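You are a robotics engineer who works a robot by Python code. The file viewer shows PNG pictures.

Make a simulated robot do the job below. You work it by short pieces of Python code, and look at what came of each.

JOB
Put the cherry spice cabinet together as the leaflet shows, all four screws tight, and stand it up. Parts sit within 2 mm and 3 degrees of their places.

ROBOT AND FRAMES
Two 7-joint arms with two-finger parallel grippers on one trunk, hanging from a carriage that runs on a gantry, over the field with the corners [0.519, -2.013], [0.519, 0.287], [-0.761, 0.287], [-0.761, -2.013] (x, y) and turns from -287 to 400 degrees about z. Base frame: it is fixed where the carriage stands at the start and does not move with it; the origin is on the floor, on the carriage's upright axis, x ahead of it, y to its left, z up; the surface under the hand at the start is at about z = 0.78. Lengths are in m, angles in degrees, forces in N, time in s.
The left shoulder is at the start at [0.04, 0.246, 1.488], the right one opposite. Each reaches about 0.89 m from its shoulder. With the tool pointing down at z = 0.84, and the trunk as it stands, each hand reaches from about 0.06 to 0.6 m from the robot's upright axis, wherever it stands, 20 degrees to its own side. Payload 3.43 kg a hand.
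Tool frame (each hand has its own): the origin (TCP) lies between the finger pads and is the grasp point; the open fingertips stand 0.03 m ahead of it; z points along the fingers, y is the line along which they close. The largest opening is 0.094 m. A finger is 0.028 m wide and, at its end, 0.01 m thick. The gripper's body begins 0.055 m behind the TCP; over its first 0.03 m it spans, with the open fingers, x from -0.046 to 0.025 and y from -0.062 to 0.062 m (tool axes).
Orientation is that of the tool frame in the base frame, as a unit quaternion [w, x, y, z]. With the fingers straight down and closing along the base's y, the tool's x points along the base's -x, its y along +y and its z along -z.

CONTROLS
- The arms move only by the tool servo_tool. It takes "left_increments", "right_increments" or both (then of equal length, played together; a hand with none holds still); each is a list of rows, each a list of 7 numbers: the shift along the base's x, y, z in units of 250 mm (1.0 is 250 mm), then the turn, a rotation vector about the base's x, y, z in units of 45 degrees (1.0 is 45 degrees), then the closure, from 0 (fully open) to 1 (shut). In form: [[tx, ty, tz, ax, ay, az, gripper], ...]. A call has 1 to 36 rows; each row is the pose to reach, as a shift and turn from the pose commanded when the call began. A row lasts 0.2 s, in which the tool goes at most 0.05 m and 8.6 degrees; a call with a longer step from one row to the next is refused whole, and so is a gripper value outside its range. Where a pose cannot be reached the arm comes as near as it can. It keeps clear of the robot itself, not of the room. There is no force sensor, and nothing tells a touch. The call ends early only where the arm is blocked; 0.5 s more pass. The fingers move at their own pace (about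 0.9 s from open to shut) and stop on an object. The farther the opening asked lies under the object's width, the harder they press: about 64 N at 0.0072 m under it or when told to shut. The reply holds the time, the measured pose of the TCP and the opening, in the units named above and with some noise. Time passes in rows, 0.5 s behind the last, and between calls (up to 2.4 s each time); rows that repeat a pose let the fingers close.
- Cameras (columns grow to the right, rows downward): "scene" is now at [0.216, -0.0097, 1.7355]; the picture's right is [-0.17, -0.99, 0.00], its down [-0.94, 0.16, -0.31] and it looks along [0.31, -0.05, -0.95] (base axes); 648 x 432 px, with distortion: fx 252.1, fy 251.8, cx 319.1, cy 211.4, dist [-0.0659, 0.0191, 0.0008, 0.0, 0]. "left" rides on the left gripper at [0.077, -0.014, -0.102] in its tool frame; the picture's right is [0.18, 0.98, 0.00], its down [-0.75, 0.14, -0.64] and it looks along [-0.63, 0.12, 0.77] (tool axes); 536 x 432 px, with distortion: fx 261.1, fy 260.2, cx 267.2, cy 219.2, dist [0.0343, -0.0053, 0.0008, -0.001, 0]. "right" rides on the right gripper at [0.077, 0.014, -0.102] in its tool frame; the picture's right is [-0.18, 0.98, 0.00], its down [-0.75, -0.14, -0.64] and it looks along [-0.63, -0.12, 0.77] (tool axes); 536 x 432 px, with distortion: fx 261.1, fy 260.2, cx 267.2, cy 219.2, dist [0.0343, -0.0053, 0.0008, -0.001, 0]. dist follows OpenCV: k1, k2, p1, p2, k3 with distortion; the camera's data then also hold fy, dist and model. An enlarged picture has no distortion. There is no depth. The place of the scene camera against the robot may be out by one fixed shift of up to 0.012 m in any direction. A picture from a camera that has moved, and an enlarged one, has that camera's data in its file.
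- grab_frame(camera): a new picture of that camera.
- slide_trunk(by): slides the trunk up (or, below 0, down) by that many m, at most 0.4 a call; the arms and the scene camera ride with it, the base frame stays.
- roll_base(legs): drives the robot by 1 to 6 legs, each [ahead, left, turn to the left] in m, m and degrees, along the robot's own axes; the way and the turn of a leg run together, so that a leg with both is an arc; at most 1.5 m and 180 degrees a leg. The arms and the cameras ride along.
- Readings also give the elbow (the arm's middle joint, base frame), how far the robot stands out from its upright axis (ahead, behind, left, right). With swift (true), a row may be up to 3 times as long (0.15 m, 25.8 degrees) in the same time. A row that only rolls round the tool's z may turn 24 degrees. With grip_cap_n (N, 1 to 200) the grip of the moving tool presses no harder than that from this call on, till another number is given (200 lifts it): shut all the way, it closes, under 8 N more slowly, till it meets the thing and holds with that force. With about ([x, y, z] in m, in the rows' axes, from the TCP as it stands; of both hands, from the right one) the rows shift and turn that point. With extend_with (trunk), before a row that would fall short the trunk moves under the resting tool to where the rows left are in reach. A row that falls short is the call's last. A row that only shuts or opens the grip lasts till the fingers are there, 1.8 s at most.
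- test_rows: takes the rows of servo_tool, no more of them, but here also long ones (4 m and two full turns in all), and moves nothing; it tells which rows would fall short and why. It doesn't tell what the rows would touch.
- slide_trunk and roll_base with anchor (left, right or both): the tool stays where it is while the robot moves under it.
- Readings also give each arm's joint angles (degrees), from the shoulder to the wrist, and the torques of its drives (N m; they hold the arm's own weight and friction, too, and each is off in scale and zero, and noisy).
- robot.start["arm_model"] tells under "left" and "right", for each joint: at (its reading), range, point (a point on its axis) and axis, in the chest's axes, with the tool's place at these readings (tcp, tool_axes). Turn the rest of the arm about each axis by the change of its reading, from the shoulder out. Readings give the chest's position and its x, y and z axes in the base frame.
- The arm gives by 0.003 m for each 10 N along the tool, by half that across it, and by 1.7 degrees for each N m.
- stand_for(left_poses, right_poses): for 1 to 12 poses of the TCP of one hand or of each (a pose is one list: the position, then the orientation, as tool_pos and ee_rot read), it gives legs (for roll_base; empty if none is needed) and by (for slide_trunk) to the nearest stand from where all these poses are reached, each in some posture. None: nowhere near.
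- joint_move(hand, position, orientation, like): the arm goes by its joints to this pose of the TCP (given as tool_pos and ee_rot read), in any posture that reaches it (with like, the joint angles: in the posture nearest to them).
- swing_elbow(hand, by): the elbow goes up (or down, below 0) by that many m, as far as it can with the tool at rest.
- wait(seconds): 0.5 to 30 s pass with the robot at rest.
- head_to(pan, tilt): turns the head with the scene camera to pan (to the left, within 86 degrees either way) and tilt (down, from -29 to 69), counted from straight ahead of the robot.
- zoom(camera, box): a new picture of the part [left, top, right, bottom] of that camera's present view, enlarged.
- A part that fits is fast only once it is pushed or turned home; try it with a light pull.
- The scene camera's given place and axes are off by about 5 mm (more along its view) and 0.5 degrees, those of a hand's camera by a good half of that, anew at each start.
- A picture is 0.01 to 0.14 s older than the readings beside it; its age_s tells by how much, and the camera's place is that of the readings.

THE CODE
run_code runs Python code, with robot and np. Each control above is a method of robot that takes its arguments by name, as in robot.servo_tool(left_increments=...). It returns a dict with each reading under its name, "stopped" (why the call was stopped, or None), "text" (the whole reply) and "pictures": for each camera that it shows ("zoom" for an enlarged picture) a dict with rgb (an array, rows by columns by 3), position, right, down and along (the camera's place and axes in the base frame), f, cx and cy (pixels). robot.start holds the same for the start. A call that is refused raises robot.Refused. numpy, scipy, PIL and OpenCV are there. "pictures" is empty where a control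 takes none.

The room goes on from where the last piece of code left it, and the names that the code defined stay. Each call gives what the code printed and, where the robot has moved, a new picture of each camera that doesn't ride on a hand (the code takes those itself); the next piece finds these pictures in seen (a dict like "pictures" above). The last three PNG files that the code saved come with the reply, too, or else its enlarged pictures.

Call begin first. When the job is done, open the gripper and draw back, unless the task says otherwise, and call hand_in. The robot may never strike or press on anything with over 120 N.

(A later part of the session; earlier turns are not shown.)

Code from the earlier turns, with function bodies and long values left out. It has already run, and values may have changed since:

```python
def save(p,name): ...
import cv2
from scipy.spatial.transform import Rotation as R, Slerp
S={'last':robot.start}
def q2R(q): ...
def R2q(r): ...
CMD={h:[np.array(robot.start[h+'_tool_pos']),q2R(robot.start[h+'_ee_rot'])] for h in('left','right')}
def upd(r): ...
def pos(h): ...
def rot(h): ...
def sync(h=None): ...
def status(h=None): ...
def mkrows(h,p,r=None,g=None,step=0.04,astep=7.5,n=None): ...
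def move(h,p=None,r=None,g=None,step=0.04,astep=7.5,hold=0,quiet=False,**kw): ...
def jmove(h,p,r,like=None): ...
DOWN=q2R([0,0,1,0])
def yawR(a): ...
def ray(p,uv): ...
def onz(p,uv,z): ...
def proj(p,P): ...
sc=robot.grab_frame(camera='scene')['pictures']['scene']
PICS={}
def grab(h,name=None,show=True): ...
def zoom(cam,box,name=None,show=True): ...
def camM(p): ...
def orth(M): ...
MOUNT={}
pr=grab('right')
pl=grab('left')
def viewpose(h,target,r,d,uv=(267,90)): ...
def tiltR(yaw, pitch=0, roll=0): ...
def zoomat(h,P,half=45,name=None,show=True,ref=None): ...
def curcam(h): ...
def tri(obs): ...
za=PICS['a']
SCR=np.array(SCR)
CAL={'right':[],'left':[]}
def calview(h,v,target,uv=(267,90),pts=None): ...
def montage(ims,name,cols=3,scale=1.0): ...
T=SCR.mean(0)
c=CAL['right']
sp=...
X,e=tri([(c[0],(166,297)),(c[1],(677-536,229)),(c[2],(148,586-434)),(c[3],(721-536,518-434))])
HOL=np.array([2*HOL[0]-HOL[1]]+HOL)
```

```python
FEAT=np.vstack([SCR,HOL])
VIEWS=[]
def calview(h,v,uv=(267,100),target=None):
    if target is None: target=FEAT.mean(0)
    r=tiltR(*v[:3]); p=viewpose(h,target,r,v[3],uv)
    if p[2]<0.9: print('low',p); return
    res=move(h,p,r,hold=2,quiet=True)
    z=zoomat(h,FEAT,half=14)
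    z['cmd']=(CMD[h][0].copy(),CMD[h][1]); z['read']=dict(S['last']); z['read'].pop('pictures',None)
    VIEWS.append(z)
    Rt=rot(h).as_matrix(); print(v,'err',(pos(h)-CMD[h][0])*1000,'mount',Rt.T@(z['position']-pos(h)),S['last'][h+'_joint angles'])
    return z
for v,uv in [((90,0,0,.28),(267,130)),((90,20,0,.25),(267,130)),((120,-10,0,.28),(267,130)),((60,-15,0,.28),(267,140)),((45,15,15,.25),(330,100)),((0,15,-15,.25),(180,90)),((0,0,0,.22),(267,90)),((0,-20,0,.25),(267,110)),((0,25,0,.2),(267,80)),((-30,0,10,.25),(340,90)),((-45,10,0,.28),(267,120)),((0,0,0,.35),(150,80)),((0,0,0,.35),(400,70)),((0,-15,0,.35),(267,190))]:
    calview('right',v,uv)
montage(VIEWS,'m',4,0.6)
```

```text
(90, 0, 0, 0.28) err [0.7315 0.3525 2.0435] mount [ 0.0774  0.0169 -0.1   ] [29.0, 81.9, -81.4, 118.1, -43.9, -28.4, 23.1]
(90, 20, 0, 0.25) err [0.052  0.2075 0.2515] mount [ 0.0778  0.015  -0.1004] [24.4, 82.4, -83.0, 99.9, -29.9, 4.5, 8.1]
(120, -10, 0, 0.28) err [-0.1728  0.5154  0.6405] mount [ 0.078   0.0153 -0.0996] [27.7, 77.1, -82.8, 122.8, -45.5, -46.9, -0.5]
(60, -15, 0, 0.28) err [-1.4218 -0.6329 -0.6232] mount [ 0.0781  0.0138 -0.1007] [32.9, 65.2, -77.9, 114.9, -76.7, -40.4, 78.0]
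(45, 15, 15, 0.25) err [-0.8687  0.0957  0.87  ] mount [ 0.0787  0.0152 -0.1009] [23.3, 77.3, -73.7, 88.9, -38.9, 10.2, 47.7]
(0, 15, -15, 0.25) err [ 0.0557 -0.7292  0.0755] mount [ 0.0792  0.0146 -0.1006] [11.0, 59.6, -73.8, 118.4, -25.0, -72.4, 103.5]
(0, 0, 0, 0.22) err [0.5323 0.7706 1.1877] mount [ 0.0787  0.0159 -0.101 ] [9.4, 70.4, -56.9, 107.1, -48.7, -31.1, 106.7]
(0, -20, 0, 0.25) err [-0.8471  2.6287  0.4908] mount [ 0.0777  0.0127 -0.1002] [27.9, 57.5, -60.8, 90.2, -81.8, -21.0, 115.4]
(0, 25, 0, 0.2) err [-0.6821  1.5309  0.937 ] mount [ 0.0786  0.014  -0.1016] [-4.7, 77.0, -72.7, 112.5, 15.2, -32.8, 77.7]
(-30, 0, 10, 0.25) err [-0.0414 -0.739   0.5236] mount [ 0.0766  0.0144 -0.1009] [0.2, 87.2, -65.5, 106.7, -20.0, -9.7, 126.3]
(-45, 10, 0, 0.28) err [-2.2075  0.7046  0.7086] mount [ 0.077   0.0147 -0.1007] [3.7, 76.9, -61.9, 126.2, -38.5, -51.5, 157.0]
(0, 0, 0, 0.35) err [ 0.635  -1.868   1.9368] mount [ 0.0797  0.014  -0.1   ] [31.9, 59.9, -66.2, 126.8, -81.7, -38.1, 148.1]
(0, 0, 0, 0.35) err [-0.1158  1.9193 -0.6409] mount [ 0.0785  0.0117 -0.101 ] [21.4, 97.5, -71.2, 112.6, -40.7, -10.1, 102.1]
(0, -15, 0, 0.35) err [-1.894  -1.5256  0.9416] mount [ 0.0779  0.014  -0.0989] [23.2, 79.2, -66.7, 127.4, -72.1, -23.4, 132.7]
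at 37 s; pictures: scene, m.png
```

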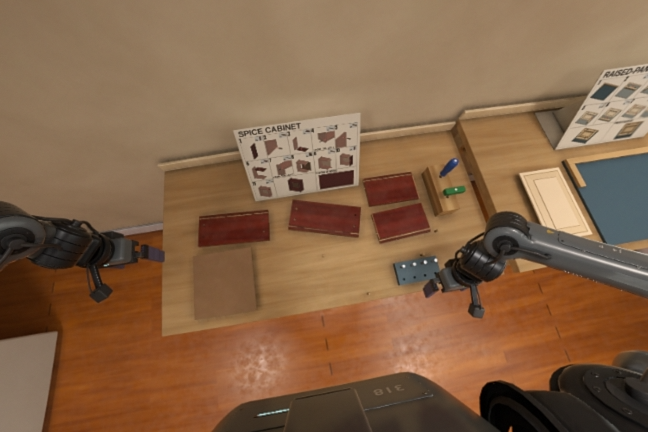

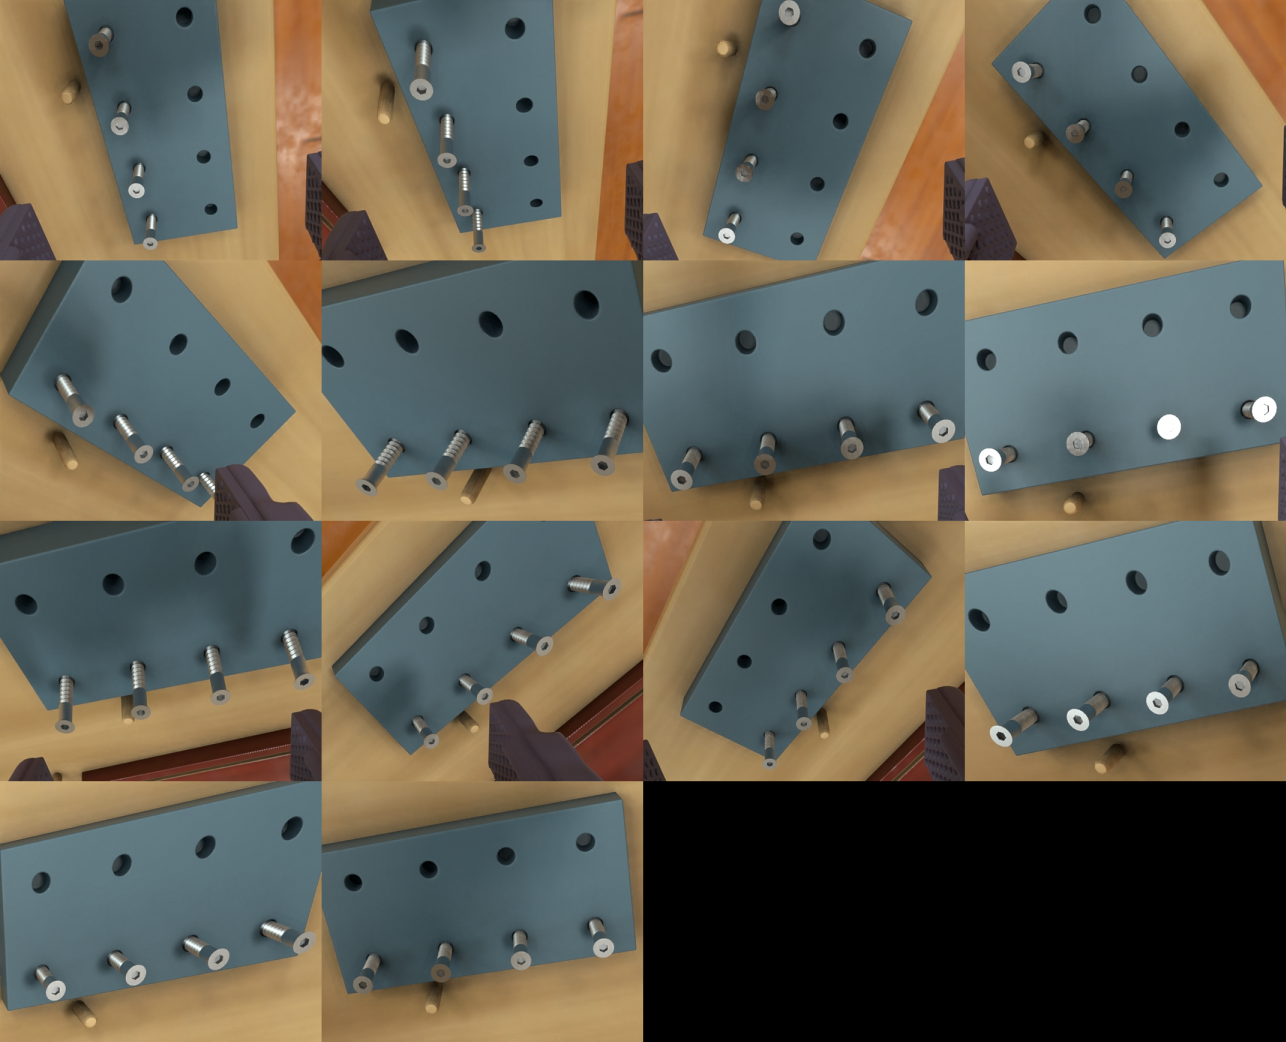

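```python
from scipy import ndimage as ndi, optimize as opt
def basis(n):
    n=np.array(n,float); n/=np.linalg.norm(n); a=np.cross(n,[1,0,0] if abs(n[0])<0.8 else [0,1,0]); a/=np.linalg.norm(a); return a,np.cross(n,a)
def circ(C,n,r,N=48):
    a,b=basis(n); t=np.arange(N)*2*np.pi/N
    return np.array(C)+r*(np.cos(t)[:,None]*a+np.sin(t)[:,None]*b)
def grads(p,s=1.0):
    k=('g',s)
    if k not in p:
        im=np.sqrt(p['rgb'].astype(np.float32)+4)
        p[k]=(np.stack([ndi.gaussian_filter(im[...,c],s,order=(0,1)) for c in range(3)],-1),np.stack([ndi.gaussian_filter(im[...,c],s,order=(1,0)) for c in range(3)],-1))
    return p[k]
def samp(A,uv):
    sh=uv.shape[:-1]; u=uv.reshape(-1,2).astype(np.float32)
    out=np.stack([ndi.map_coordinates(A[...,c],[u[:,1],u[:,0]],order=1,mode='constant') for c in range(A.shape[2])],-1)
    return out.reshape(sh+(A.shape[2],))
def estr(p,uv,nrm,s=1.0):
    gx,gy=grads(p,s); g=samp(gx,uv)*nrm[...,0:1]+samp(gy,uv)*nrm[...,1:2]
    return np.linalg.norm(g,axis=-1)
def edges(p,uv,nrm,rng,s=1.0):
    t=np.arange(-rng,rng+.01,0.25); E=estr(p,uv[:,None]+t[None,:,None]*nrm[:,None],nrm[:,None],s)
    i=E.argmax(1); ok=(i>0)&(i<len(t)-1); i=np.clip(i,1,len(t)-2); a=np.arange(len(uv))
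    y0,y1,y2=E[a,i-1],E[a,i],E[a,i+1]; d=t[i]+0.25*np.clip(0.5*(y0-y2)/(y0-2*y1+y2-1e-9),-1,1)
    return d,y1*ok
def findcirc(p,C,n,r,search=15,scales=(0.92,1,1.08)):
    uv=proj(p,circ(C,n,r)); c0=proj(p,C)[0]
    tg=np.roll(uv,-1,0)-np.roll(uv,1,0); nr=np.stack([tg[:,1],-tg[:,0]],1); nr/=np.linalg.norm(nr,axis=1,keepdims=True)
    if ((uv-c0)*nr).sum()<0: nr=-nr
    g=np.arange(-search,search+1,1.0); sh=np.stack(np.meshgrid(g,g),-1).reshape(-1,2); best=(-1,)
    for s in scales:
        E=np.sqrt(estr(p,(c0+(uv-c0)*s)[None]+sh[:,None],nr[None],1.3)).mean(1); i=E.argmax()
        if E[i]>best[0]: best=(E[i],sh[i],s)
    x=np.array([*best[1],best[2]])
    for rng in (2.5,1.5):
        u=c0+x[:2]+(uv-c0)*x[2]; d,w=edges(p,u,nr,rng); ok=w>0.1
        if ok.sum()<15: return None
        A=np.c_[nr,((uv-c0)*nr).sum(1)][ok]
        dx=opt.least_squares(lambda y:A@y-d[ok],np.zeros(3),loss='cauchy',f_scale=0.3); x+=dx.x
    c=c0+x[:2]; H,W=p['rgb'].shape[:2]; u=c0+x[:2]+(uv-c0)*x[2]
    inside=(u.min(0)>2).all() and u[:,0].max()<W-3 and u[:,1].max()<H-3
    return dict(c=c,r=r*x[2],q=(np.abs(dx.fun)<0.6).sum()/len(uv),inside=inside,uv=u)
HOL[:,2]=0.789; FEAT=np.vstack([SCR,HOL])
OBS=[];ims=[]
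for i,p in enumerate(VIEWS):
    im=p['rgb'].copy()
    for k,C in enumerate(FEAT):
        f=findcirc(p,C,[0,0,1],0.005 if k<4 else 0.0047,search=16)
        if f and f['inside'] and f['q']>0.6:
            OBS.append((i,k,f['c'],f['r'])); cv2.polylines(im,[np.round(f['uv']*16).astype(np.int32)],True,(255,0,0),1,cv2.LINE_AA,4)
    ims.append(im)
print(len(OBS),[np.round(np.median([o[3] for o in OBS if o[1]==k]),5) for k in range(8)])
montage(ims,'m',4,0.6)
```

```text
88 [np.float64(0.0052), np.float64(0.00523), np.float64(0.00524), np.float64(0.00522), np.float64(0.00477), np.float64(0.00475), np.float64(0.00472), np.float64(0.00477)]
at 37 s; pictures: m.png
```

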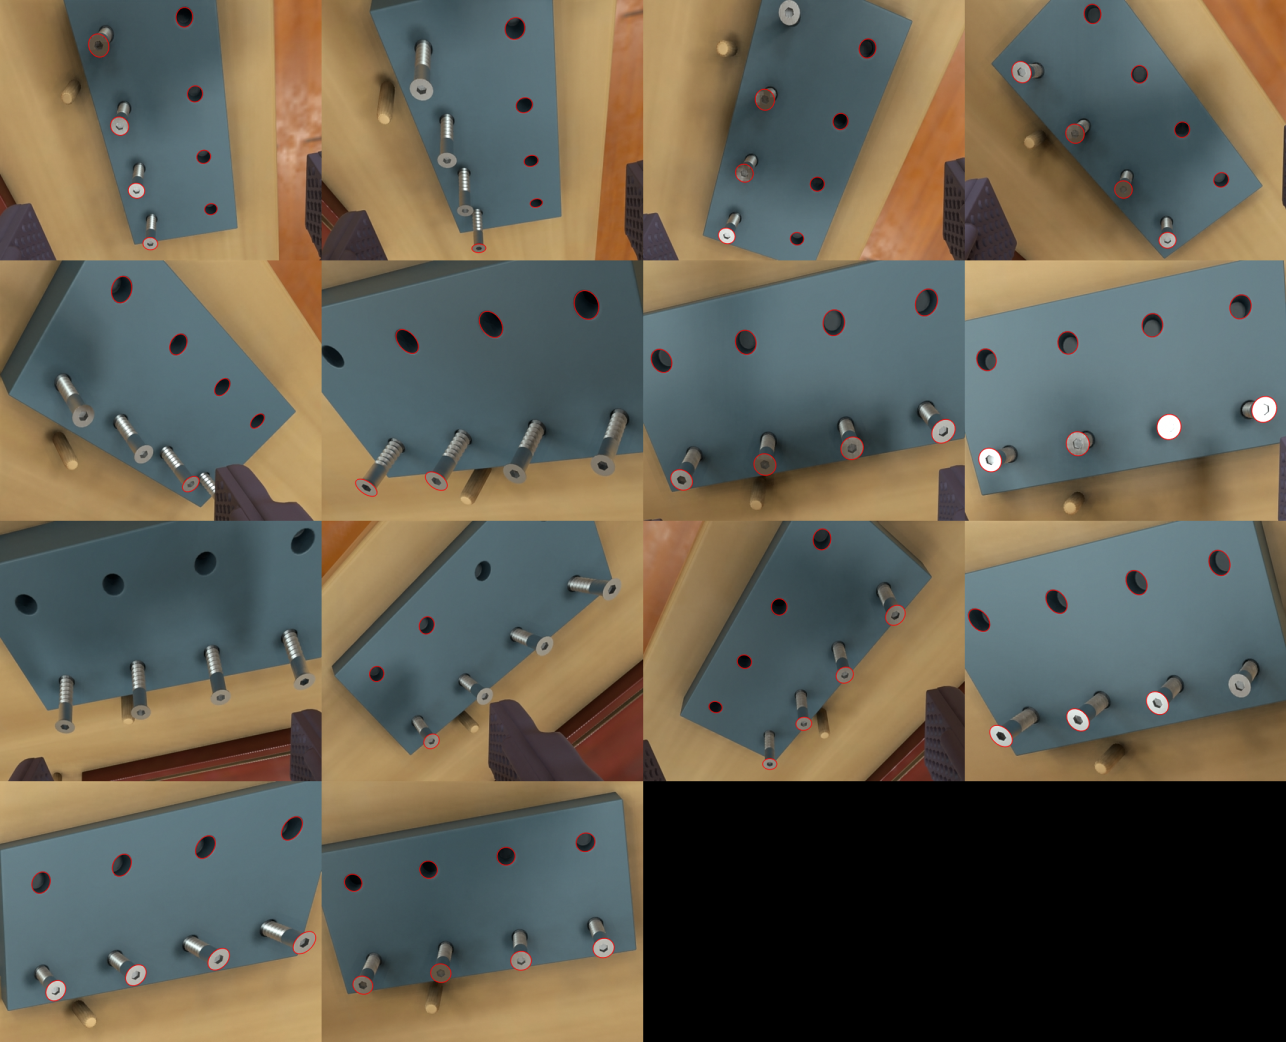

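```python
def srcpose(p,src):
    t,M=MOUNT[p['cam']]
    if src=='pic': return p['position'],orth(camM(p))
    P,r=p['cmd'] if src=='cmd' else p['tool']; Rt=r.as_matrix(); return P+Rt@t,Rt@M
def withpose(p,P,M):
    q={k:p[k] for k in p if k in('f','fy','cx','cy','dist','rgb')}; q.update(position=P,right=M[:,0],down=M[:,1],along=M[:,2]); return q
def corrected(p,src,x):
    P,M=srcpose(p,src); return withpose(p,P+M@x[:3],M@R.from_rotvec(x[3:6]).as_matrix())
def ba(src,obs,views,F0):
    def res(x):
        F=x[6:].reshape(-1,3); cs={i:corrected(views[i],src,x) for i in set(o[0] for o in obs)}
        return np.concatenate([(proj(cs[i],F[k])[0]-c)/views[i]['f']*np.dot(F[k]-cs[i]['position'],cs[i]['along'])*1000 for i,k,c,_ in obs])
    s=opt.least_squares(res,np.r_[np.zeros(6),F0.ravel()],loss='soft_l1',f_scale=0.5,x_scale=0.001)
    return s
for src in('pic','cmd','read'):
    s=ba(src,OBS,VIEWS,FEAT); e=s.fun.reshape(-1,2)
    print(src,'rms mm',np.sqrt((e**2).mean()),s.x[:3]*1000,np.degrees(s.x[3:6])); print(s.x[6:].reshape(-1,3))
    print([ (i,np.round(np.mean([e[j] for j,o in enumerate(OBS) if o[0]==i],0),2).tolist()) for i in sorted(set(o[0] for o in OBS))])
```

```text
pic rms mm 0.534648457673818 [-2.9389  2.1134  1.7785] [0.0464 0.7145 0.1779]
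[[ 0.2474 -0.4438  0.832 ]
 [ 0.2472 -0.4037  0.8321]
 [ 0.247  -0.3635  0.833 ]
 [ 0.2469 -0.3233  0.8328]
 [ 0.2032 -0.4435  0.8003]
 [ 0.203  -0.4035  0.8005]
 [ 0.2028 -0.3635  0.8007]
 [ 0.2026 -0.3235  0.8008]]
[(0, [-1.81, 0.16]), (1, [-0.18, -0.13]), (2, [0.45, 0.07]), (3, [0.46, -0.42]), (4, [-0.77, -0.41]), (5, [0.28, 0.84]), (6, [0.05, 0.1]), (7, [0.29, -0.12]), (9, [-0.41, -0.93]), (10, [-0.35, 0.09]), (11, [-0.17, -0.05]), (12, [0.54, 0.26]), (13, [-0.01, 0.03])]
cmd rms mm 0.9030815378419792 [2.6676 3.8376 4.7464] [ 0.2867 -0.4102  0.0758]
[[ 0.2476 -0.444   0.8311]
 [ 0.248  -0.4039  0.8306]
 [ 0.2481 -0.3634  0.8312]
 [ 0.2482 -0.3237  0.8311]
 [ 0.2033 -0.4434  0.8001]
 [ 0.2034 -0.4035  0.7996]
 [ 0.2038 -0.3635  0.7989]
 [ 0.2041 -0.3233  0.7983]]
[(0, [-0.63, 1.03]), (1, [-0.6, -0.2]), (2, [1.08, -0.17]), (3, [0.16, -0.76]), (4, [-0.3, -2.06]), (5, [0.27, 0.44]), (6, [0.77, 0.18]), (7, [0.78, -0.24]), (9, [-1.45, 0.82]), (10, [-0.57, -0.6]), (11, [-0.36, 2.45]), (12, [1.1, 0.26]), (13, [-0.73, -0.19])]
read rms mm 0.47226547970683813 [-0.3504  2.2017  3.3376] [-0.3196  0.3008 -0.0064]
[[ 0.2475 -0.4431  0.8335]
 [ 0.2475 -0.4031  0.8336]
 [ 0.2474 -0.3631  0.8341]
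 [ 0.2475 -0.3231  0.8334]
 [ 0.2035 -0.443   0.8014]
 [ 0.2035 -0.4031  0.8015]
 [ 0.2035 -0.3631  0.8015]
 [ 0.2035 -0.3232  0.8015]]
[(0, [0.18, 0.48]), (1, [-0.42, 0.63]), (2, [0.46, -0.32]), (3, [-0.29, 0.37]), (4, [-0.27, -0.41]), (5, [-0.13, 0.05]), (6, [0.29, -0.48]), (7, [-1.23, 0.05]), (9, [0.09, 0.29]), (10, [0.81, 0.19]), (11, [0.16, -0.79]), (12, [-0.39, -0.19]), (13, [0.16, 0.1])]
at 37 s; pictures: none, as the robot has not moved
```

```python
s=ba('read',OBS,VIEWS,FEAT); FEAT=s.x[6:].reshape(-1,3); SCR=FEAT[:4].copy(); HOL=FEAT[4:].copy(); X0=s.x[:6].copy()
r=tiltR(0,-20,0); p0=viewpose('right',FEAT.mean(0),r,.25,(267,110))
move('right',p0,r,hold=2)
TV=[]
for dy in [0,0,0.2,0.4,0.6,1,2,3,5,8,12,8,5,3,0,0]:
    move('right',p0+[0,dy/1000,0],quiet=True,hold=2)
    z=zoom('right',[150,30,390,200]); z['cmd']=(CMD['right'][0].copy(),CMD['right'][1]); z['read']={k:v for k,v in S['last'].items() if k!='pictures'}
    q=corrected(z,'cmd',X0); d=[]
    for k in range(4,8):
        f=findcirc(q,FEAT[k],[0,0,1],0.00475,search=10,scales=(1,))
        if f and f['q']>0.6: d.append(FEAT[k]-onz(q,f['c'],FEAT[k][2])[0])
    d=np.mean(d,0)*1000
    P,M=srcpose(z,'cmd')
    print('dy',dy,'true-cmd',np.round(d[:2],2),'read-cmd',np.round((pos('right')-CMD['right'][0])*1000,2),'pic-cmd',np.round((z['position']-P)*1000,2),'picrot',np.round(np.degrees(R.from_matrix(orth(camM(z))@M.T).as_rotvec()),2),'readrot',np.round(np.degrees((rot('right')*r.inv()).as_rotvec()),2))
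    TV.append(z)
save(z,'a.png')
```

```text
right at [ 0.2802 -0.3835  0.9437] err mm [ 0.6  0.5 -0.7] ang 0.2 open 0.094
dy 0 true-cmd [ 0.11 -0.  ] read-cmd [ 0.43  0.43 -0.6 ] pic-cmd [ 1.04 -0.12 -1.09] picrot [ 0.07 -0.26 -0.16] readrot [ 0.09 -0.08 -0.13]
dy 0 true-cmd [ 0.07 -0.06] read-cmd [ 0.43  0.43 -0.6 ] pic-cmd [ 1.04 -0.12 -1.09] picrot [ 0.07 -0.25 -0.16] readrot [ 0.09 -0.08 -0.13]
dy 0.2 true-cmd [ 0.11 -0.22] read-cmd [ 0.43  0.23 -0.6 ] pic-cmd [ 1.04 -0.32 -1.09] picrot [ 0.07 -0.26 -0.16] readrot [ 0.09 -0.08 -0.13]
dy 0.4 true-cmd [ 0.1  -0.42] read-cmd [ 0.43  0.03 -0.6 ] pic-cmd [ 1.04 -0.52 -1.09] picrot [ 0.07 -0.26 -0.16] readrot [ 0.09 -0.08 -0.13]
dy 0.6 true-cmd [-0.6   0.63] read-cmd [-1.37 -0.87 -0.4 ] pic-cmd [-0.16 -0.82 -0.39] picrot [ 0.05 -0.31 -0.06] readrot [ 0.09 -0.08 -0.13]
dy 1 true-cmd [-0.76  0.17] read-cmd [-1.47 -1.37 -0.4 ] pic-cmd [-0.26 -1.32 -0.39] picrot [ 0.05 -0.3  -0.07] readrot [ 0.09 -0.08 -0.13]
dy 2 true-cmd [-0.57  0.19] read-cmd [ 0.33 -0.27 -0.3 ] pic-cmd [ 0.44 -0.02 -2.69] picrot [-0.06 -0.27 -0.15] readrot [ 0.09 -0.08 -0.13]
dy 3 true-cmd [-0.36  0.24] read-cmd [-0.27 -0.77 -0.2 ] pic-cmd [ 0.64 -1.92 -2.19] picrot [ 0.05 -0.29 -0.19] readrot [ 0.09 -0.08 -0.13]
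dy 5 true-cmd [0.04 0.26] read-cmd [ 0.63  0.33 -0.5 ] pic-cmd [-0.66 -1.42 -1.89] picrot [ 0.06 -0.3  -0.13] readrot [ 0.09 -0.08 -0.13]
dy 8 true-cmd [-0.39  0.4 ] read-cmd [-0.97  0.53 -0.9 ] pic-cmd [-0.46 -1.92 -1.59] picrot [ 0.07 -0.35 -0.19] readrot [ 0.09 -0.08 -0.13]
dy 12 true-cmd [-0.49  0.33] read-cmd [-0.47  0.53  0.5 ] pic-cmd [-0.46 -0.32 -0.99] picrot [ 0.06 -0.33 -0.14] readrot [ 0.09 -0.08 -0.13]
dy 8 true-cmd [-0.92  0.54] read-cmd [-1.67 -0.87 -1.2 ] pic-cmd [-0.96 -0.02 -0.69] picrot [ 0.06 -0.35 -0.13] readrot [ 0.09 -0.08 -0.13]
dy 5 true-cmd [-0.06 -0.04] read-cmd [ 1.13 -2.17 -0.2 ] pic-cmd [-0.16 -1.42 -2.09] picrot [-0.01 -0.33 -0.16] readrot [ 0.07 -0.08 -0.25]
dy 3 true-cmd [-0.15  0.57] read-cmd [-1.77 -0.57  0.2 ] pic-cmd [-0.06 -0.12 -1.29] picrot [ 0.1  -0.29 -0.16] readrot [ 0.09 -0.08 -0.13]
dy 0 true-cmd [ 0.15 -0.49] read-cmd [-0.87 -2.17  0.3 ] pic-cmd [-0.56 -1.32 -1.39] picrot [ 0.05 -0.39 -0.06] readrot [ 0.09 -0.08 -0.13]
dy 0 true-cmd [-0.02 -0.57] read-cmd [-0.97 -2.17  0.2 ] pic-cmd [-0.66 -1.22 -1.39] picrot [ 0.04 -0.38 -0.09] readrot [ 0.09 -0.08 -0.13]
at 50 s; pictures: scene, a.png
```

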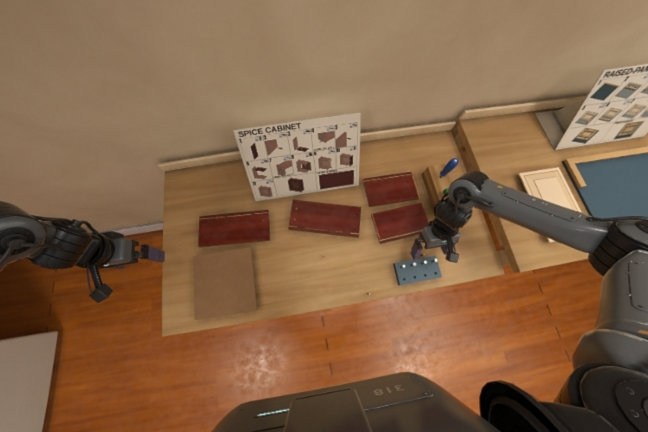

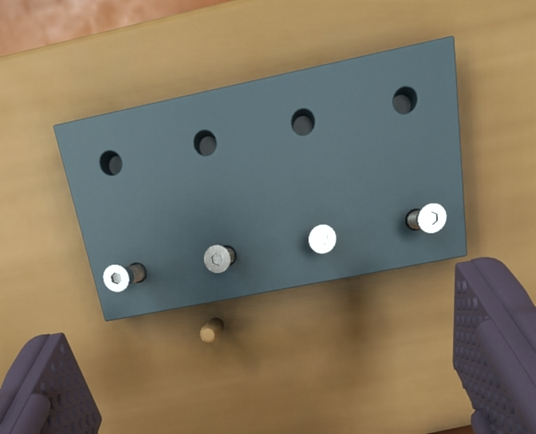

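```python
def fitmount(h,views):
    ts=[];Ms=[]
    for p in views:
        Rt=p['tool'][1].as_matrix(); ts.append(Rt.T@(p['position']-p['tool'][0])); Ms.append(Rt.T@camM(p))
    MOUNT[h]=(np.mean(ts,0),orth(np.mean(Ms,0))); print(MOUNT[h],np.std(ts,0))
fitmount('right',VIEWS+TV[4:]+CAL['right'])
WC=0.2
def toolpose(p,wc=None):
    wc=WC if wc is None else wc
    t,M=MOUNT[p['cam']]; Rt=orth(camM(p))@M.T
    P=0.5*(p['tool'][0]+p['position']-Rt@t)
    if 'cmd' in p and np.linalg.norm(p['cmd'][0]-P)<0.002: P=P*(1-wc)+wc*p['cmd'][0]
    return P,Rt
def srcpose(p,src):
    t,M=MOUNT[p['cam']]
    if src=='pic': return p['position'],orth(camM(p))
    if src=='fus':
        P,Rt=toolpose(p); return P+Rt@t,Rt@M
    P,r=p['cmd'] if src=='cmd' else p['tool']; Rt=r.as_matrix(); return P+Rt@t,Rt@M
def detect(views,x,show=None):
    O=[];ims=[]
    for i,p in enumerate(views):
        q=corrected(p,'fus',x); im=p['rgb'].copy()
        for k,C in enumerate(FEAT):
            f=findcirc(q,C,[0,0,1],0.005 if k<4 else 0.0045,search=SEARCH,scales=(0.96,1.02))
            if f and f['inside'] and f['q']>0.6:
                O.append((i,k,f['c'],f['r'])); cv2.polylines(im,[np.round(f['uv']*16).astype(np.int32)],True,(255,0,0),1,cv2.LINE_AA,4)
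        ims.append(im)
    if show: montage(ims,show,4,0.6)
    return O
SEARCH=9
s=ba('fus',OBS,VIEWS,FEAT); FEAT=s.x[6:].reshape(-1,3); X0=s.x[:6]
OBS=detect(VIEWS,X0); print(len(OBS),[np.round(np.median([o[3] for o in OBS if o[1]==k]),5) for k in range(8)])
for WC in (0,0.2,0.35):
    s=ba('fus',OBS,VIEWS,FEAT); e=s.fun.reshape(-1,2)
    print(WC,'rms mm',np.sqrt((e**2).mean()),s.x[:3]*1000,np.degrees(s.x[3:6]),s.x[6:].reshape(-1,3)[[0,4]])
WC=0.2
print(np.mean([toolpose(p,0)[0]-p['cmd'][0] for p in VIEWS],0),np.std([toolpose(p,0)[0]-p['cmd'][0] for p in VIEWS],0))
print(np.array([np.degrees((R.from_matrix(toolpose(p,0)[1])*p['cmd'][1].inv()).as_rotvec()) for p in VIEWS]))
```

```text
(array([ 0.0783,  0.0144, -0.1006]), array([[-0.1849, -0.753 , -0.6316],
       [ 0.9828, -0.1422, -0.1182],
       [-0.0008, -0.6425,  0.7663]])) [0.0008 0.0011 0.0008]
108 [np.float64(0.005), np.float64(0.00502), np.float64(0.005), np.float64(0.005), np.float64(0.00462), np.float64(0.0046), np.float64(0.00456), np.float64(0.0046)]
0 rms mm 0.3802854423717037 [-2.1395  2.1948  1.7612] [-0.0032  0.5467  0.1483] [[ 0.2474 -0.4434  0.833 ]
 [ 0.2034 -0.4433  0.8008]]
0.2 rms mm 0.38398462911835346 [-2.0683  2.2783  1.8863] [0.016  0.5338 0.1651] [[ 0.2475 -0.4434  0.8329]
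 [ 0.2035 -0.4433  0.8007]]
0.35 rms mm 0.41847202949285767 [-2.0123  2.3754  1.9557] [0.0334 0.5226 0.1754] [[ 0.2476 -0.4434  0.8328]
 [ 0.2036 -0.4434  0.8006]]
[-0.0006  0.0001  0.0006] [0.0007 0.0011 0.0007]
[[-0.0719  0.1149  0.0681]
 [ 0.0649  0.0206  0.2302]
 [-0.1687  0.1819 -0.0943]
 [ 0.0932 -0.0012 -0.0213]
 [-0.0871  0.3019 -0.2244]
 [ 0.2224 -0.1595  0.1207]
 [ 0.2267 -0.0495  0.1357]
 [ 0.1604 -0.0012  0.0525]
 [ 0.3076  0.0562  0.1435]
 [ 0.2784  0.2124 -0.54  ]
 [ 0.1224 -0.073  -0.2123]
 [ 0.0456 -0.088  -0.1062]
 [ 0.0979 -0.0957 -0.2019]
 [ 0.1025 -0.0272 -0.3191]]
at 50 s; pictures: none, as the robot has not moved
```

```python
WC=0.1
s=ba('fus',OBS,VIEWS,FEAT); FEAT=s.x[6:].reshape(-1,3); XC={'right':s.x[:6].copy(),'left':np.zeros(6)}
def base(): return np.array(S['last']['robot x, y, heading'])
def ride(fn,**kw):
    b0=base(); c0=np.array(S['last']['chest position'])
    res=upd(fn(**kw)); sync()
    if res['stopped']: print('STOPPED',res['stopped'],res['text'])
    print('base',base(),'chest z',res['chest position'][2],'L',pos('left'),'R',pos('right'))
    return res
def goto(x,y,hd=None,**kw):
    b=base(); a=np.radians(b[2]); d=np.array([x-b[0],y-b[1]])
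    legs=[]
    ah=d[0]*np.cos(a)+d[1]*np.sin(a); lf=-d[0]*np.sin(a)+d[1]*np.cos(a)
    if np.hypot(ah,lf)>0.003: legs.append([float(ah),float(lf),0.0])
    if hd is not None and abs(hd-b[2])>0.5: legs.append([0.0,0.0,float(hd-b[2])])
    return ride(robot.roll_base,legs=legs,**kw)
move('right',[0.32,-0.42,1.12],DOWN)
goto(-0.05,-0.72)
```

```text
right at [ 0.3205 -0.4209  1.119 ] err mm [ 0.5 -0.9 -1. ] ang 0.3 open 0.094
base [-0.0537 -0.7073 -0.6   ] chest z 1.4831 L [ 0.3143 -0.2863  1.1199] R [ 0.2673 -1.1262  1.1188]
at 55 s; pictures: scene
```

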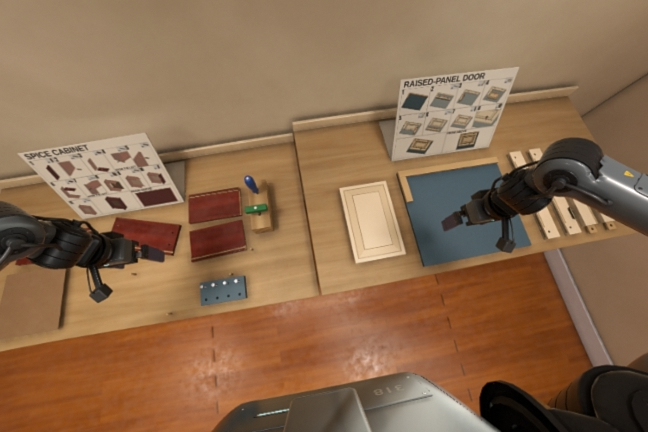

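```python
VR=VIEWS; VIEWS=[]
for v,uv in [((0,0,0,.25),(267,90)),((-30,0,0,.27),(267,110)),((-60,-15,0,.28),(267,140)),((-90,0,0,.28),(267,130)),((-90,20,0,.25),(267,130)),((-120,-10,0,.28),(267,130)),((-45,15,-15,.25),(200,100)),((0,15,15,.25),(350,90)),((0,0,0,.22),(267,90)),((0,-20,0,.25),(267,110)),((0,25,0,.2),(267,80)),((30,0,-10,.25),(200,90)),((45,10,0,.28),(267,120)),((0,0,0,.35),(150,80)),((0,0,0,.35),(400,70)),((0,-15,0,.35),(267,190))]:
    calview('left',v,uv)
VL=VIEWS
fitmount('left',VL)
SEARCH=20
OL=detect(VL,np.zeros(6),'m')
```

```text
(0, 0, 0, 0.25) err [-0.3749 -1.807   0.9253] mount [ 0.0779 -0.014  -0.1026] [36.7, 65.8, -78.6, 112.6, -59.6, -32.2, 125.6]
(-30, 0, 0, 0.27) err [-0.583  -0.7554  0.6955] mount [ 0.079  -0.0153 -0.1014] [39.5, 68.5, -82.9, 117.8, -58.9, -33.1, 98.9]
(-60, -15, 0, 0.28) err [0.2573 0.1592 1.0748] mount [ 0.0767 -0.0165 -0.1017] [53.8, 53.3, -95.7, 112.4, -81.5, -33.0, 92.5]
(-90, 0, 0, 0.28) err [-1.2714 -1.971   1.2611] mount [ 0.0781 -0.0143 -0.1002] [51.6, 71.4, -97.9, 118.1, -53.5, -30.2, 37.9]
(-90, 20, 0, 0.25) err [ 0.1063 -1.2327 -0.5823] mount [ 0.0776 -0.015  -0.1018] [44.8, 76.6, -98.4, 103.1, -33.2, -0.5, 17.1]
(-120, -10, 0, 0.28) err [-0.1268 -0.1567 -0.1312] mount [ 0.0757 -0.0156 -0.1008] [54.2, 63.6, -102.9, 121.5, -60.4, -45.2, 21.9]
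(-45, 15, -15, 0.25) err [-0.303  -0.3278  0.4369] mount [ 0.0776 -0.0141 -0.101 ] [42.7, 72.2, -90.6, 91.7, -39.2, 6.5, 56.6]
(0, 15, 15, 0.25) err [-1.2423 -0.9166  1.3314] mount [ 0.0777 -0.0152 -0.1007] [27.1, 41.3, -76.6, 110.0, -81.5, -72.5, 155.4]
(0, 0, 0, 0.22) err [-1.9315 -1.3421  0.9007] mount [ 0.0763 -0.0136 -0.1008] [31.4, 62.3, -74.4, 106.3, -57.4, -33.0, 120.6]
(0, -20, 0, 0.25) err [-0.3541 -1.7923 -0.3169] mount [ 0.0781 -0.014  -0.1025] [47.0, 50.2, -81.4, 88.4, -79.9, -14.4, 126.3]
(0, 25, 0, 0.2) err [0.4747 0.8785 0.0619] mount [ 0.0798 -0.0157 -0.1006] [22.5, 71.3, -94.5, 115.1, 9.2, -43.7, 85.5]
(30, 0, -10, 0.25) err [-0.6401  0.5883 -0.5206] mount [ 0.0776 -0.0153 -0.1003] [27.6, 81.8, -84.7, 112.0, -28.9, -18.6, 134.3]
(45, 10, 0, 0.28) err [-1.4636 -0.6026  2.3715] mount [ 0.0782 -0.0141 -0.1022] [-5.9, 51.6, -31.5, 123.2, -80.8, -61.9, 172.7]
(0, 0, 0, 0.35) err [-0.2592  0.3049 -0.6841] mount [ 0.0781 -0.0144 -0.1019] [-20.0, 89.8, -18.9, 119.1, -54.8, -18.1, 113.9]
(0, 0, 0, 0.35) err [ 0.6249  0.2388 -0.3359] mount [ 0.0788 -0.0134 -0.1003] [52.8, 44.5, -83.2, 117.5, -83.9, -32.5, 160.3]
(0, -15, 0, 0.35) err [-1.5888 -2.9922 -0.7119] mount [ 0.0779 -0.0122 -0.1021] [60.7, 66.1, -100.6, 127.1, -74.1, -18.6, 149.4]
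(array([ 0.0778, -0.0145, -0.1013]), array([[ 0.1841, -0.7535, -0.6311],
       [ 0.9829,  0.1411,  0.1183],
       [-0.0001, -0.6421,  0.7666]])) [0.001  0.001  0.0008]
at 84 s; pictures: scene, m.png
```

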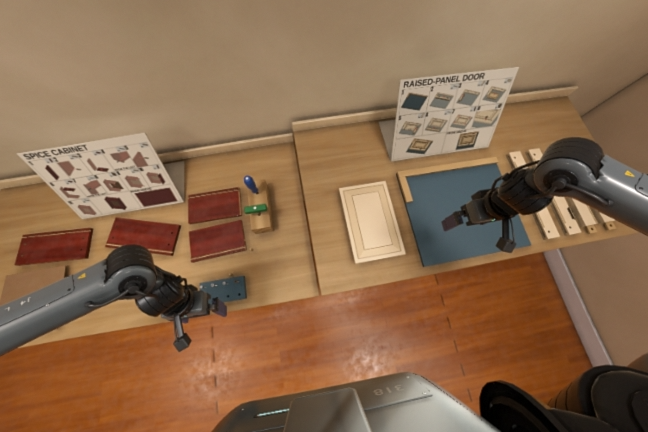

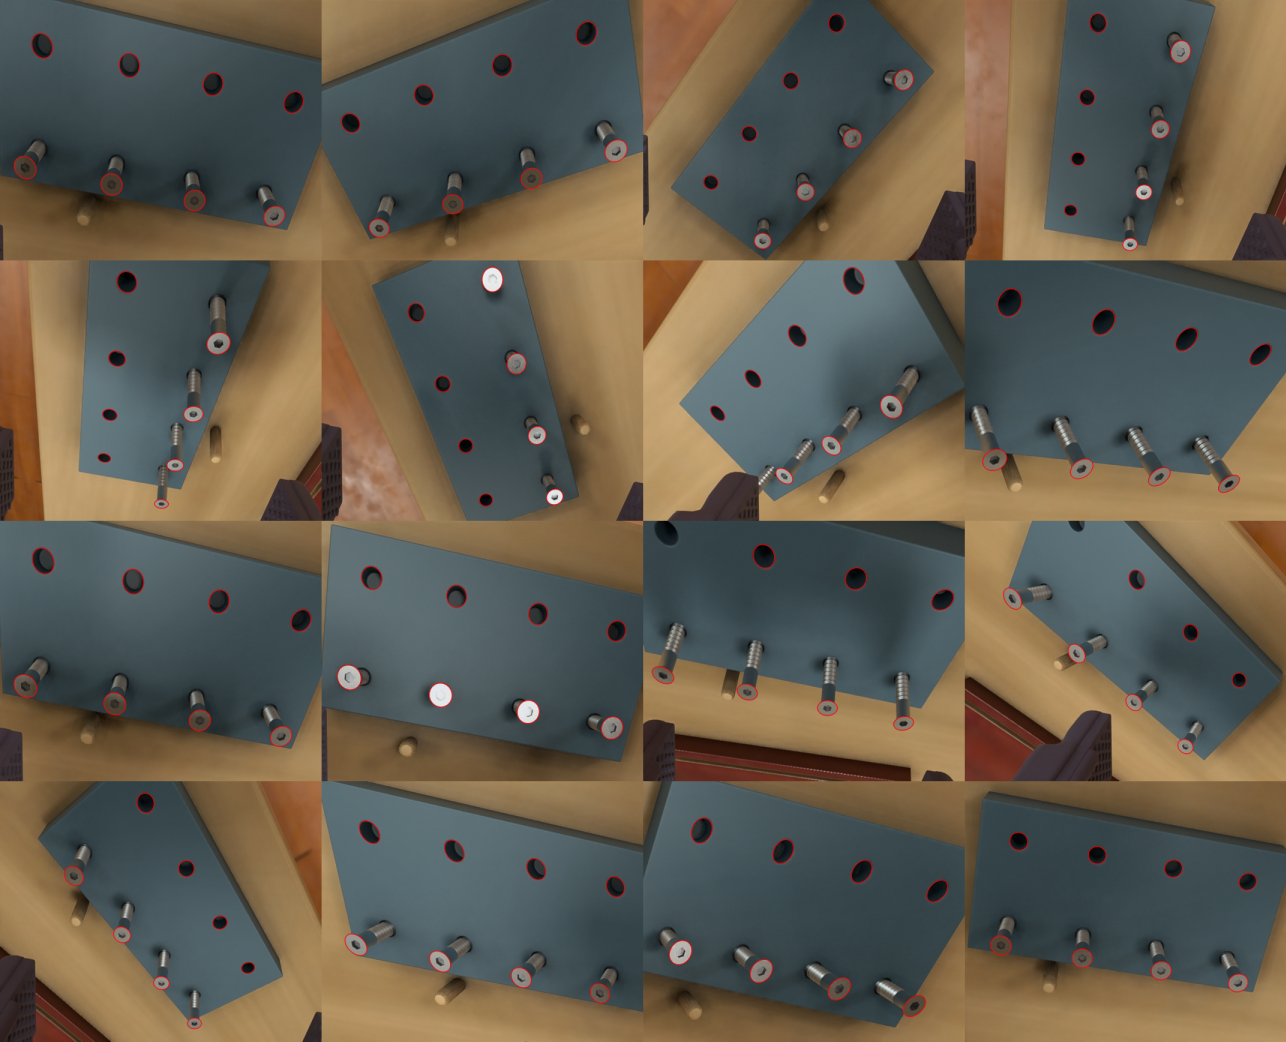

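```python
s=ba('fus',OL,VL,FEAT); e=s.fun.reshape(-1,2); print('rms',np.sqrt((e**2).mean()),s.x[:3]*1000,np.degrees(s.x[3:6])); print(s.x[6:].reshape(-1,3)); print(FEAT)
XC['left']=s.x[:6].copy()
for h in XC:
    t,M=MOUNT[h]; print(h,t+M@XC[h][:3])
ALLV=VR+VL; ALLO=OBS+[(i+len(VR),k,c,r) for i,k,c,r in OL]
def resj(x):
    F=x[12:].reshape(-1,3); cs=[corrected(p,'fus',x[:6] if p['cam']=='right' else x[6:12]) for p in ALLV]
    return np.concatenate([(proj(cs[i],F[k])[0]-c)/ALLV[i]['f']*np.dot(F[k]-cs[i]['position'],cs[i]['along'])*1000 for i,k,c,_ in ALLO])
sj=opt.least_squares(resj,np.r_[XC['right'],XC['left'],FEAT.ravel()],loss='soft_l1',f_scale=0.5,x_scale=0.001)
print(np.sqrt((sj.fun**2).mean())); print(sj.x[12:].reshape(-1,3))
for h,x in(('right',sj.x[:6]),('left',sj.x[6:12])):
    t,M=MOUNT[h]; print(h,t+M@x[:3],np.degrees(x[3:]))
```

```text
rms 0.4559977738553786 [1.1936 0.9641 0.4097] [ 0.1955  0.0429 -0.8968]
[[ 0.2477 -0.4429  0.8343]
 [ 0.2476 -0.4031  0.8341]
 [ 0.2474 -0.3632  0.834 ]
 [ 0.2473 -0.3234  0.8339]
 [ 0.2037 -0.4432  0.802 ]
 [ 0.2036 -0.4034  0.8019]
 [ 0.2035 -0.3635  0.8018]
 [ 0.2034 -0.3237  0.8017]]
[[ 0.2475 -0.4434  0.833 ]
 [ 0.2474 -0.4033  0.8332]
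 [ 0.2473 -0.3633  0.8334]
 [ 0.2472 -0.3233  0.8334]
 [ 0.2035 -0.4433  0.8007]
 [ 0.2033 -0.4033  0.8009]
 [ 0.2032 -0.3633  0.8011]
 [ 0.2031 -0.3233  0.8012]]
right [ 0.0758  0.0118 -0.1006]
left [ 0.0771 -0.0132 -0.1016]
0.43748097769825817
[[ 0.2476 -0.4432  0.8336]
 [ 0.2475 -0.4032  0.8336]
 [ 0.2473 -0.3633  0.8337]
 [ 0.2472 -0.3233  0.8336]
 [ 0.2036 -0.4432  0.8013]
 [ 0.2035 -0.4033  0.8014]
 [ 0.2033 -0.3634  0.8014]
 [ 0.2032 -0.3235  0.8014]]
right [ 0.0755  0.0119 -0.1009] [0.0464 0.524  0.1304]
left [ 0.0774 -0.0134 -0.1012] [ 0.1354  0.0613 -0.8425]
at 84 s; pictures: none, as the robot has not moved
```

```python
XC={'right':sj.x[:6].copy(),'left':sj.x[6:12].copy()}; FEAT=sj.x[12:].reshape(-1,3); SCR=FEAT[:4].copy()
def camtool(h):
    t,M=MOUNT[h]; x=XC[h]; return t+M@x[:3],M@R.from_rotvec(x[3:]).as_matrix()
def fix(p,cam):
    p['cam']=cam
    if cam=='scene': return p
    p['tool']=(pos(cam),rot(cam)); p['cmd']=(CMD[cam][0].copy(),CMD[cam][1]); p['raw']=(p['position'].copy(),camM(p)); p['open']=S['last'][cam+'_opening']
    P,Rt=toolpose(p); t,M=camtool(cam); C=Rt@M
    p.update(position=P+Rt@t,right=C[:,0],down=C[:,1],along=C[:,2],TP=P,TR=Rt)
    return p
def intool(p):
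    t,M=camtool(p['cam']); return withpose(p,t,M)
def grab(h,name=None,show=True):
    p=fix(robot.grab_frame(camera=h)['pictures'][h],h)
    if name:
        PICS[name]=p
        if show: save(p,name+'.png')
    return p
def zoom(cam,box,name=None,show=True):
    z=fix(robot.zoom(camera=cam,box=[int(b) for b in box])['pictures']['zoom'],cam)
    if name:
        PICS[name]=z
        if show: save(z,name+'.png')
    return z
def curcam(h):
    if h=='scene': return robot.grab_frame(camera='scene')['pictures']['scene']
    t,M=camtool(h); Rt=rot(h).as_matrix(); C=Rt@M
    return dict(position=pos(h)+Rt@t,right=C[:,0],down=C[:,1],along=C[:,2],f=261.1,fy=260.2,cx=267.2,cy=219.2,dist=np.array([0.0343,-0.0053,0.0008,-0.001,0]))
sc2=seen['scene']
for a,b in[((234,130),(17,152)),((360,113),(146,133)),((455,161),(247,178)),((455,190),(256,209))]: print(tri([(sc,a),(sc2,b)]))
move('left',[0.30,-0.38,1.02],tiltR(0,20))
grab('left','a')
move('left',[0.36,-0.30,1.02],tiltR(-60,25))
grab('left','b')
move('left',[0.40,-0.20,0.93],tiltR(-90,35))
grab('left','c')
```

```text
(array([0.7574, 0.175 , 1.0568]), array([0.0033, 0.0033]))
(array([ 0.7577, -0.2411,  1.0475]), array([0.0015, 0.0015]))
(array([ 0.5655, -0.5454,  0.9786]), array([0.0029, 0.0029]))
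(array([ 0.4806, -0.5509,  0.9112]), array([0.0002, 0.0002]))
left at [ 0.3004 -0.3804  1.0226] err mm [ 0.4 -0.4  2.6] ang 0.4 open 0.0942
left at [ 0.3605 -0.3003  1.0189] err mm [ 0.5 -0.3 -1.1] ang 0.2 open 0.0942
left at [ 0.3995 -0.1986  0.9292] err mm [-0.5  1.4 -0.8] ang 0.2 open 0.0942
at 89 s; pictures: scene, a.png, b.png, c.png
```

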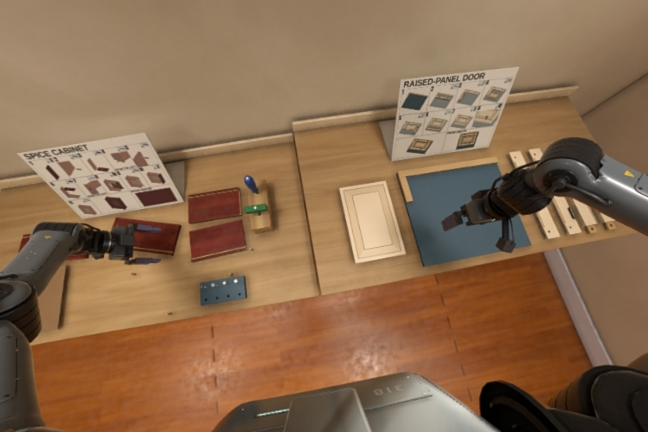

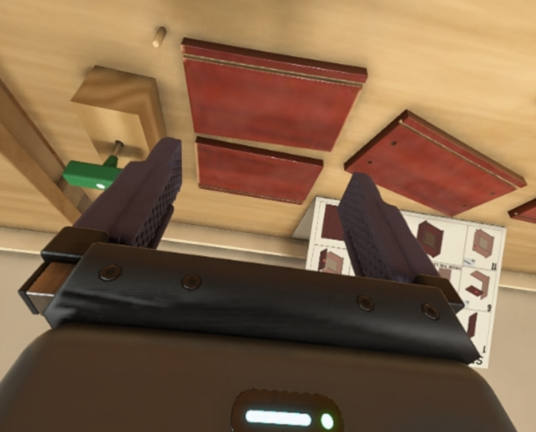

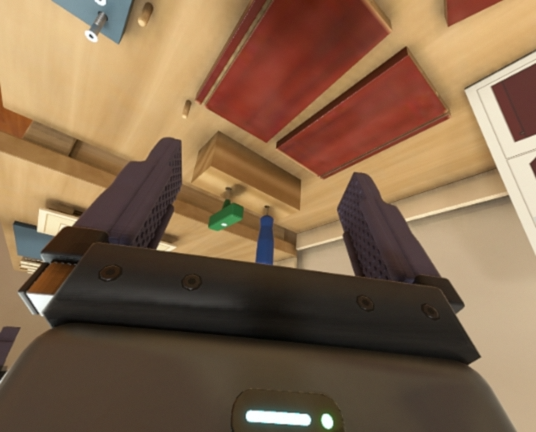

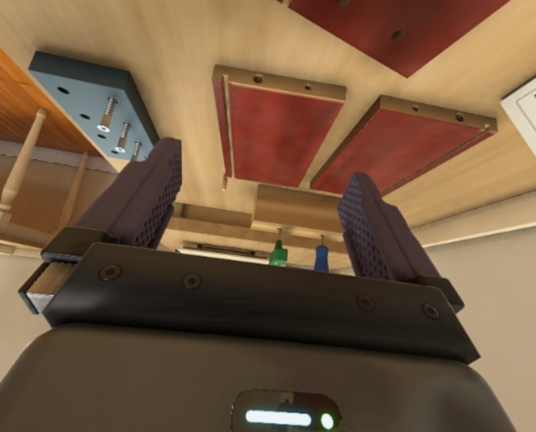

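```python
zoom('left',[205,35,355,156],'e1'); zoom('left',[370,65,505,174],'e2'); zoom('left',[320,0,440,97],'e3')
```

```text
at 89 s; pictures: e1.png, e2.png, e3.png
```

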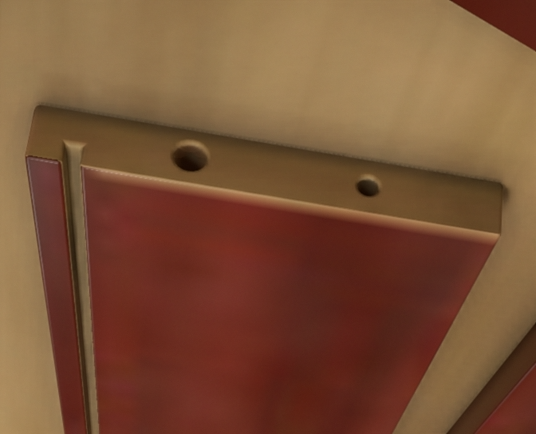

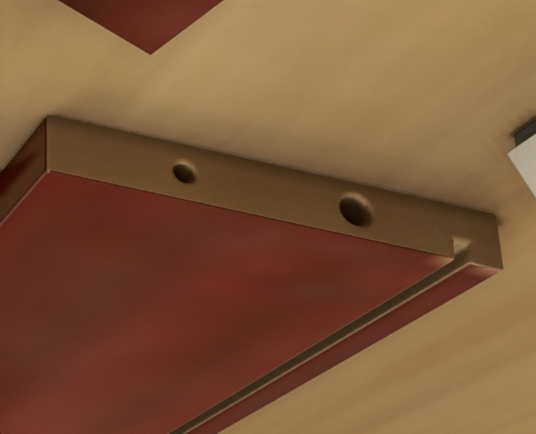

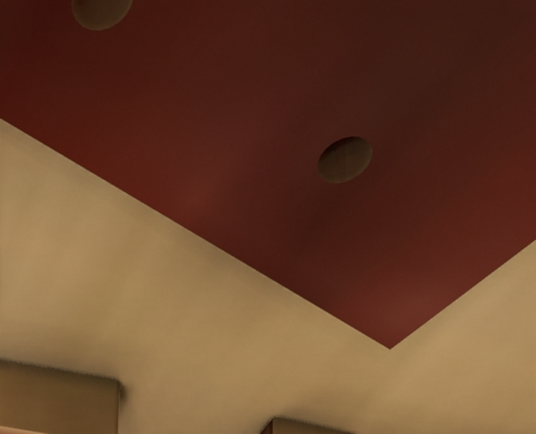

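```python
def onplane(p,uv,P0,n):
    v=ray(p,uv); t=((np.array(P0)-p['position'])@n)/(v@n); return p['position']+v*t[:,None]
ZT=0.781
for nm,bc,pts in[('e1',[(37,105),(503,183)],[(26,156),(500,234),(190,155),(171,152),(210,158),(368,185),(356,183),(381,187),(63,160),(82,166),(63,139),(87,143)]),('e2',[(498,215),(47,115)],[(502,268),(48,170),(357,209),(339,205),(375,213),(184,170),(173,168),(196,173),(470,262),(453,258),(472,238),(453,235)])]:
    p=PICS[nm]; B=onz(p,bc,ZT); u=B[1]-B[0]; print(B,np.linalg.norm(u)); u/=np.linalg.norm(u); n=np.cross(u,[0,0,1])
    Q=onplane(p,pts,B[0],n); print(np.round(np.c_[(Q-B[0])@u,Q[:,2]-ZT]*1000,1).tolist())
print(tri([(PICS['a'],(184,44)),(PICS['c'],(225,177))]))
move('left',[0.40,-0.38,0.96],tiltR(-70,40))
grab('left','a')
zoomat('left',[[0.4806,-0.5509,0.92],[0.4806,-0.5509,0.83]],25,'t1')
zoomat('left',[[0.5655,-0.5454,0.98],[0.5655,-0.5454,0.83]],25,'t2')
```

```text
[[ 0.3476 -0.2712  0.781 ]
 [ 0.4652 -0.2634  0.781 ]] 0.1179045858202868
[[-0.0, 15.5], [117.7, 15.5], [38.9, 7.3], [34.2, 7.3], [43.9, 7.2], [83.6, 7.4], [80.6, 7.4], [86.9, 7.4], [8.8, 14.9], [13.6, 15.7], [7.8, 8.8], [13.7, 8.8]]
[[ 0.6166 -0.2639  0.781 ]
 [ 0.4985 -0.2641  0.781 ]] 0.11801874627544881
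[[0.9, 15.1], [117.8, 15.0], [38.9, 7.3], [43.7, 7.2], [34.2, 7.3], [83.8, 6.9], [86.6, 7.0], [80.7, 7.0], [9.6, 15.4], [14.2, 15.3], [8.2, 8.4], [13.4, 8.7]]
(array([ 0.3582, -0.4741,  0.7968]), array([0.0001, 0.0001]))
left at [ 0.3979 -0.381   0.9615] err mm [-2.1 -1.   1.5] ang 0.3 open 0.0942
at 91 s; pictures: scene, a.png, t1.png, t2.png
```

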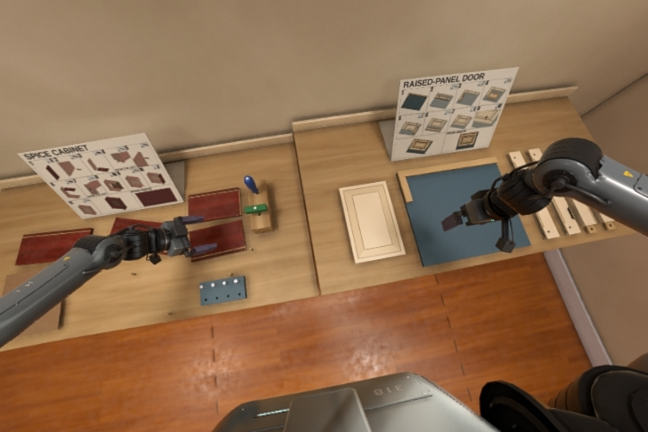

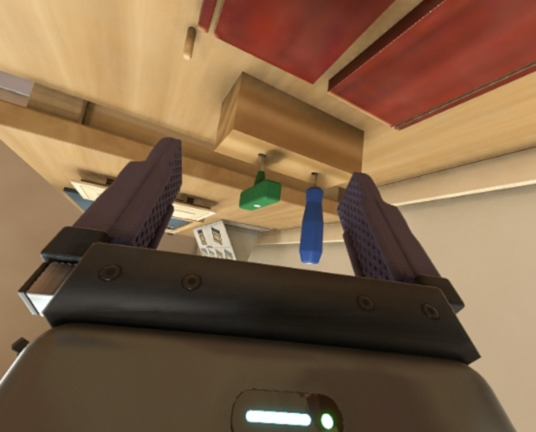

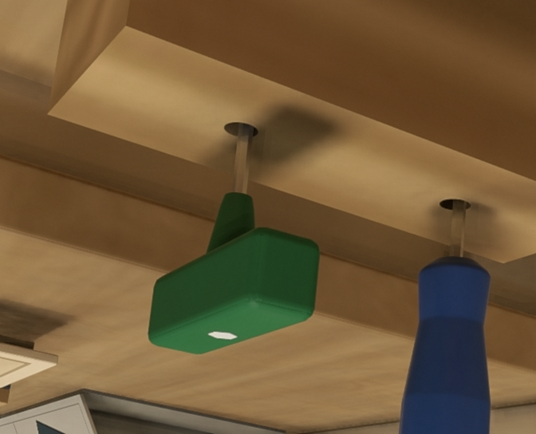

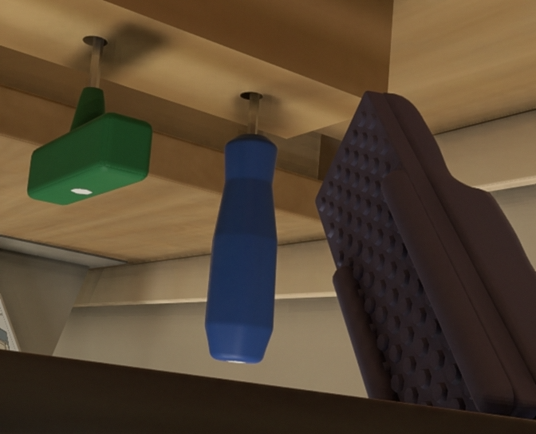

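```python
move('left',[0.32,-0.33,1.08],DOWN)
goto(0.0,-0.35,0)
move('left',[0.44,-0.08,1.0],tiltR(0,0)); grab('left','sb1')
zoom('left',[100,20,290,173],'sb1a'); zoom('left',[270,50,460,203],'sb1b')
```

```text
left at [ 0.3178 -0.3305  1.0812] err mm [-2.2 -0.5  1.2] ang 0.3 open 0.0942
base [ 0.0039 -0.3552  0.1   ] chest z 1.4837 L [0.3693 0.0259 1.0809] R [ 0.3236 -0.7718  1.1174]
left at [ 0.4402 -0.0809  0.9985] err mm [ 0.2 -0.9 -1.5] ang 0.3 open 0.0942
at 98 s; pictures: scene, sb1.png, sb1a.png, sb1b.png
```

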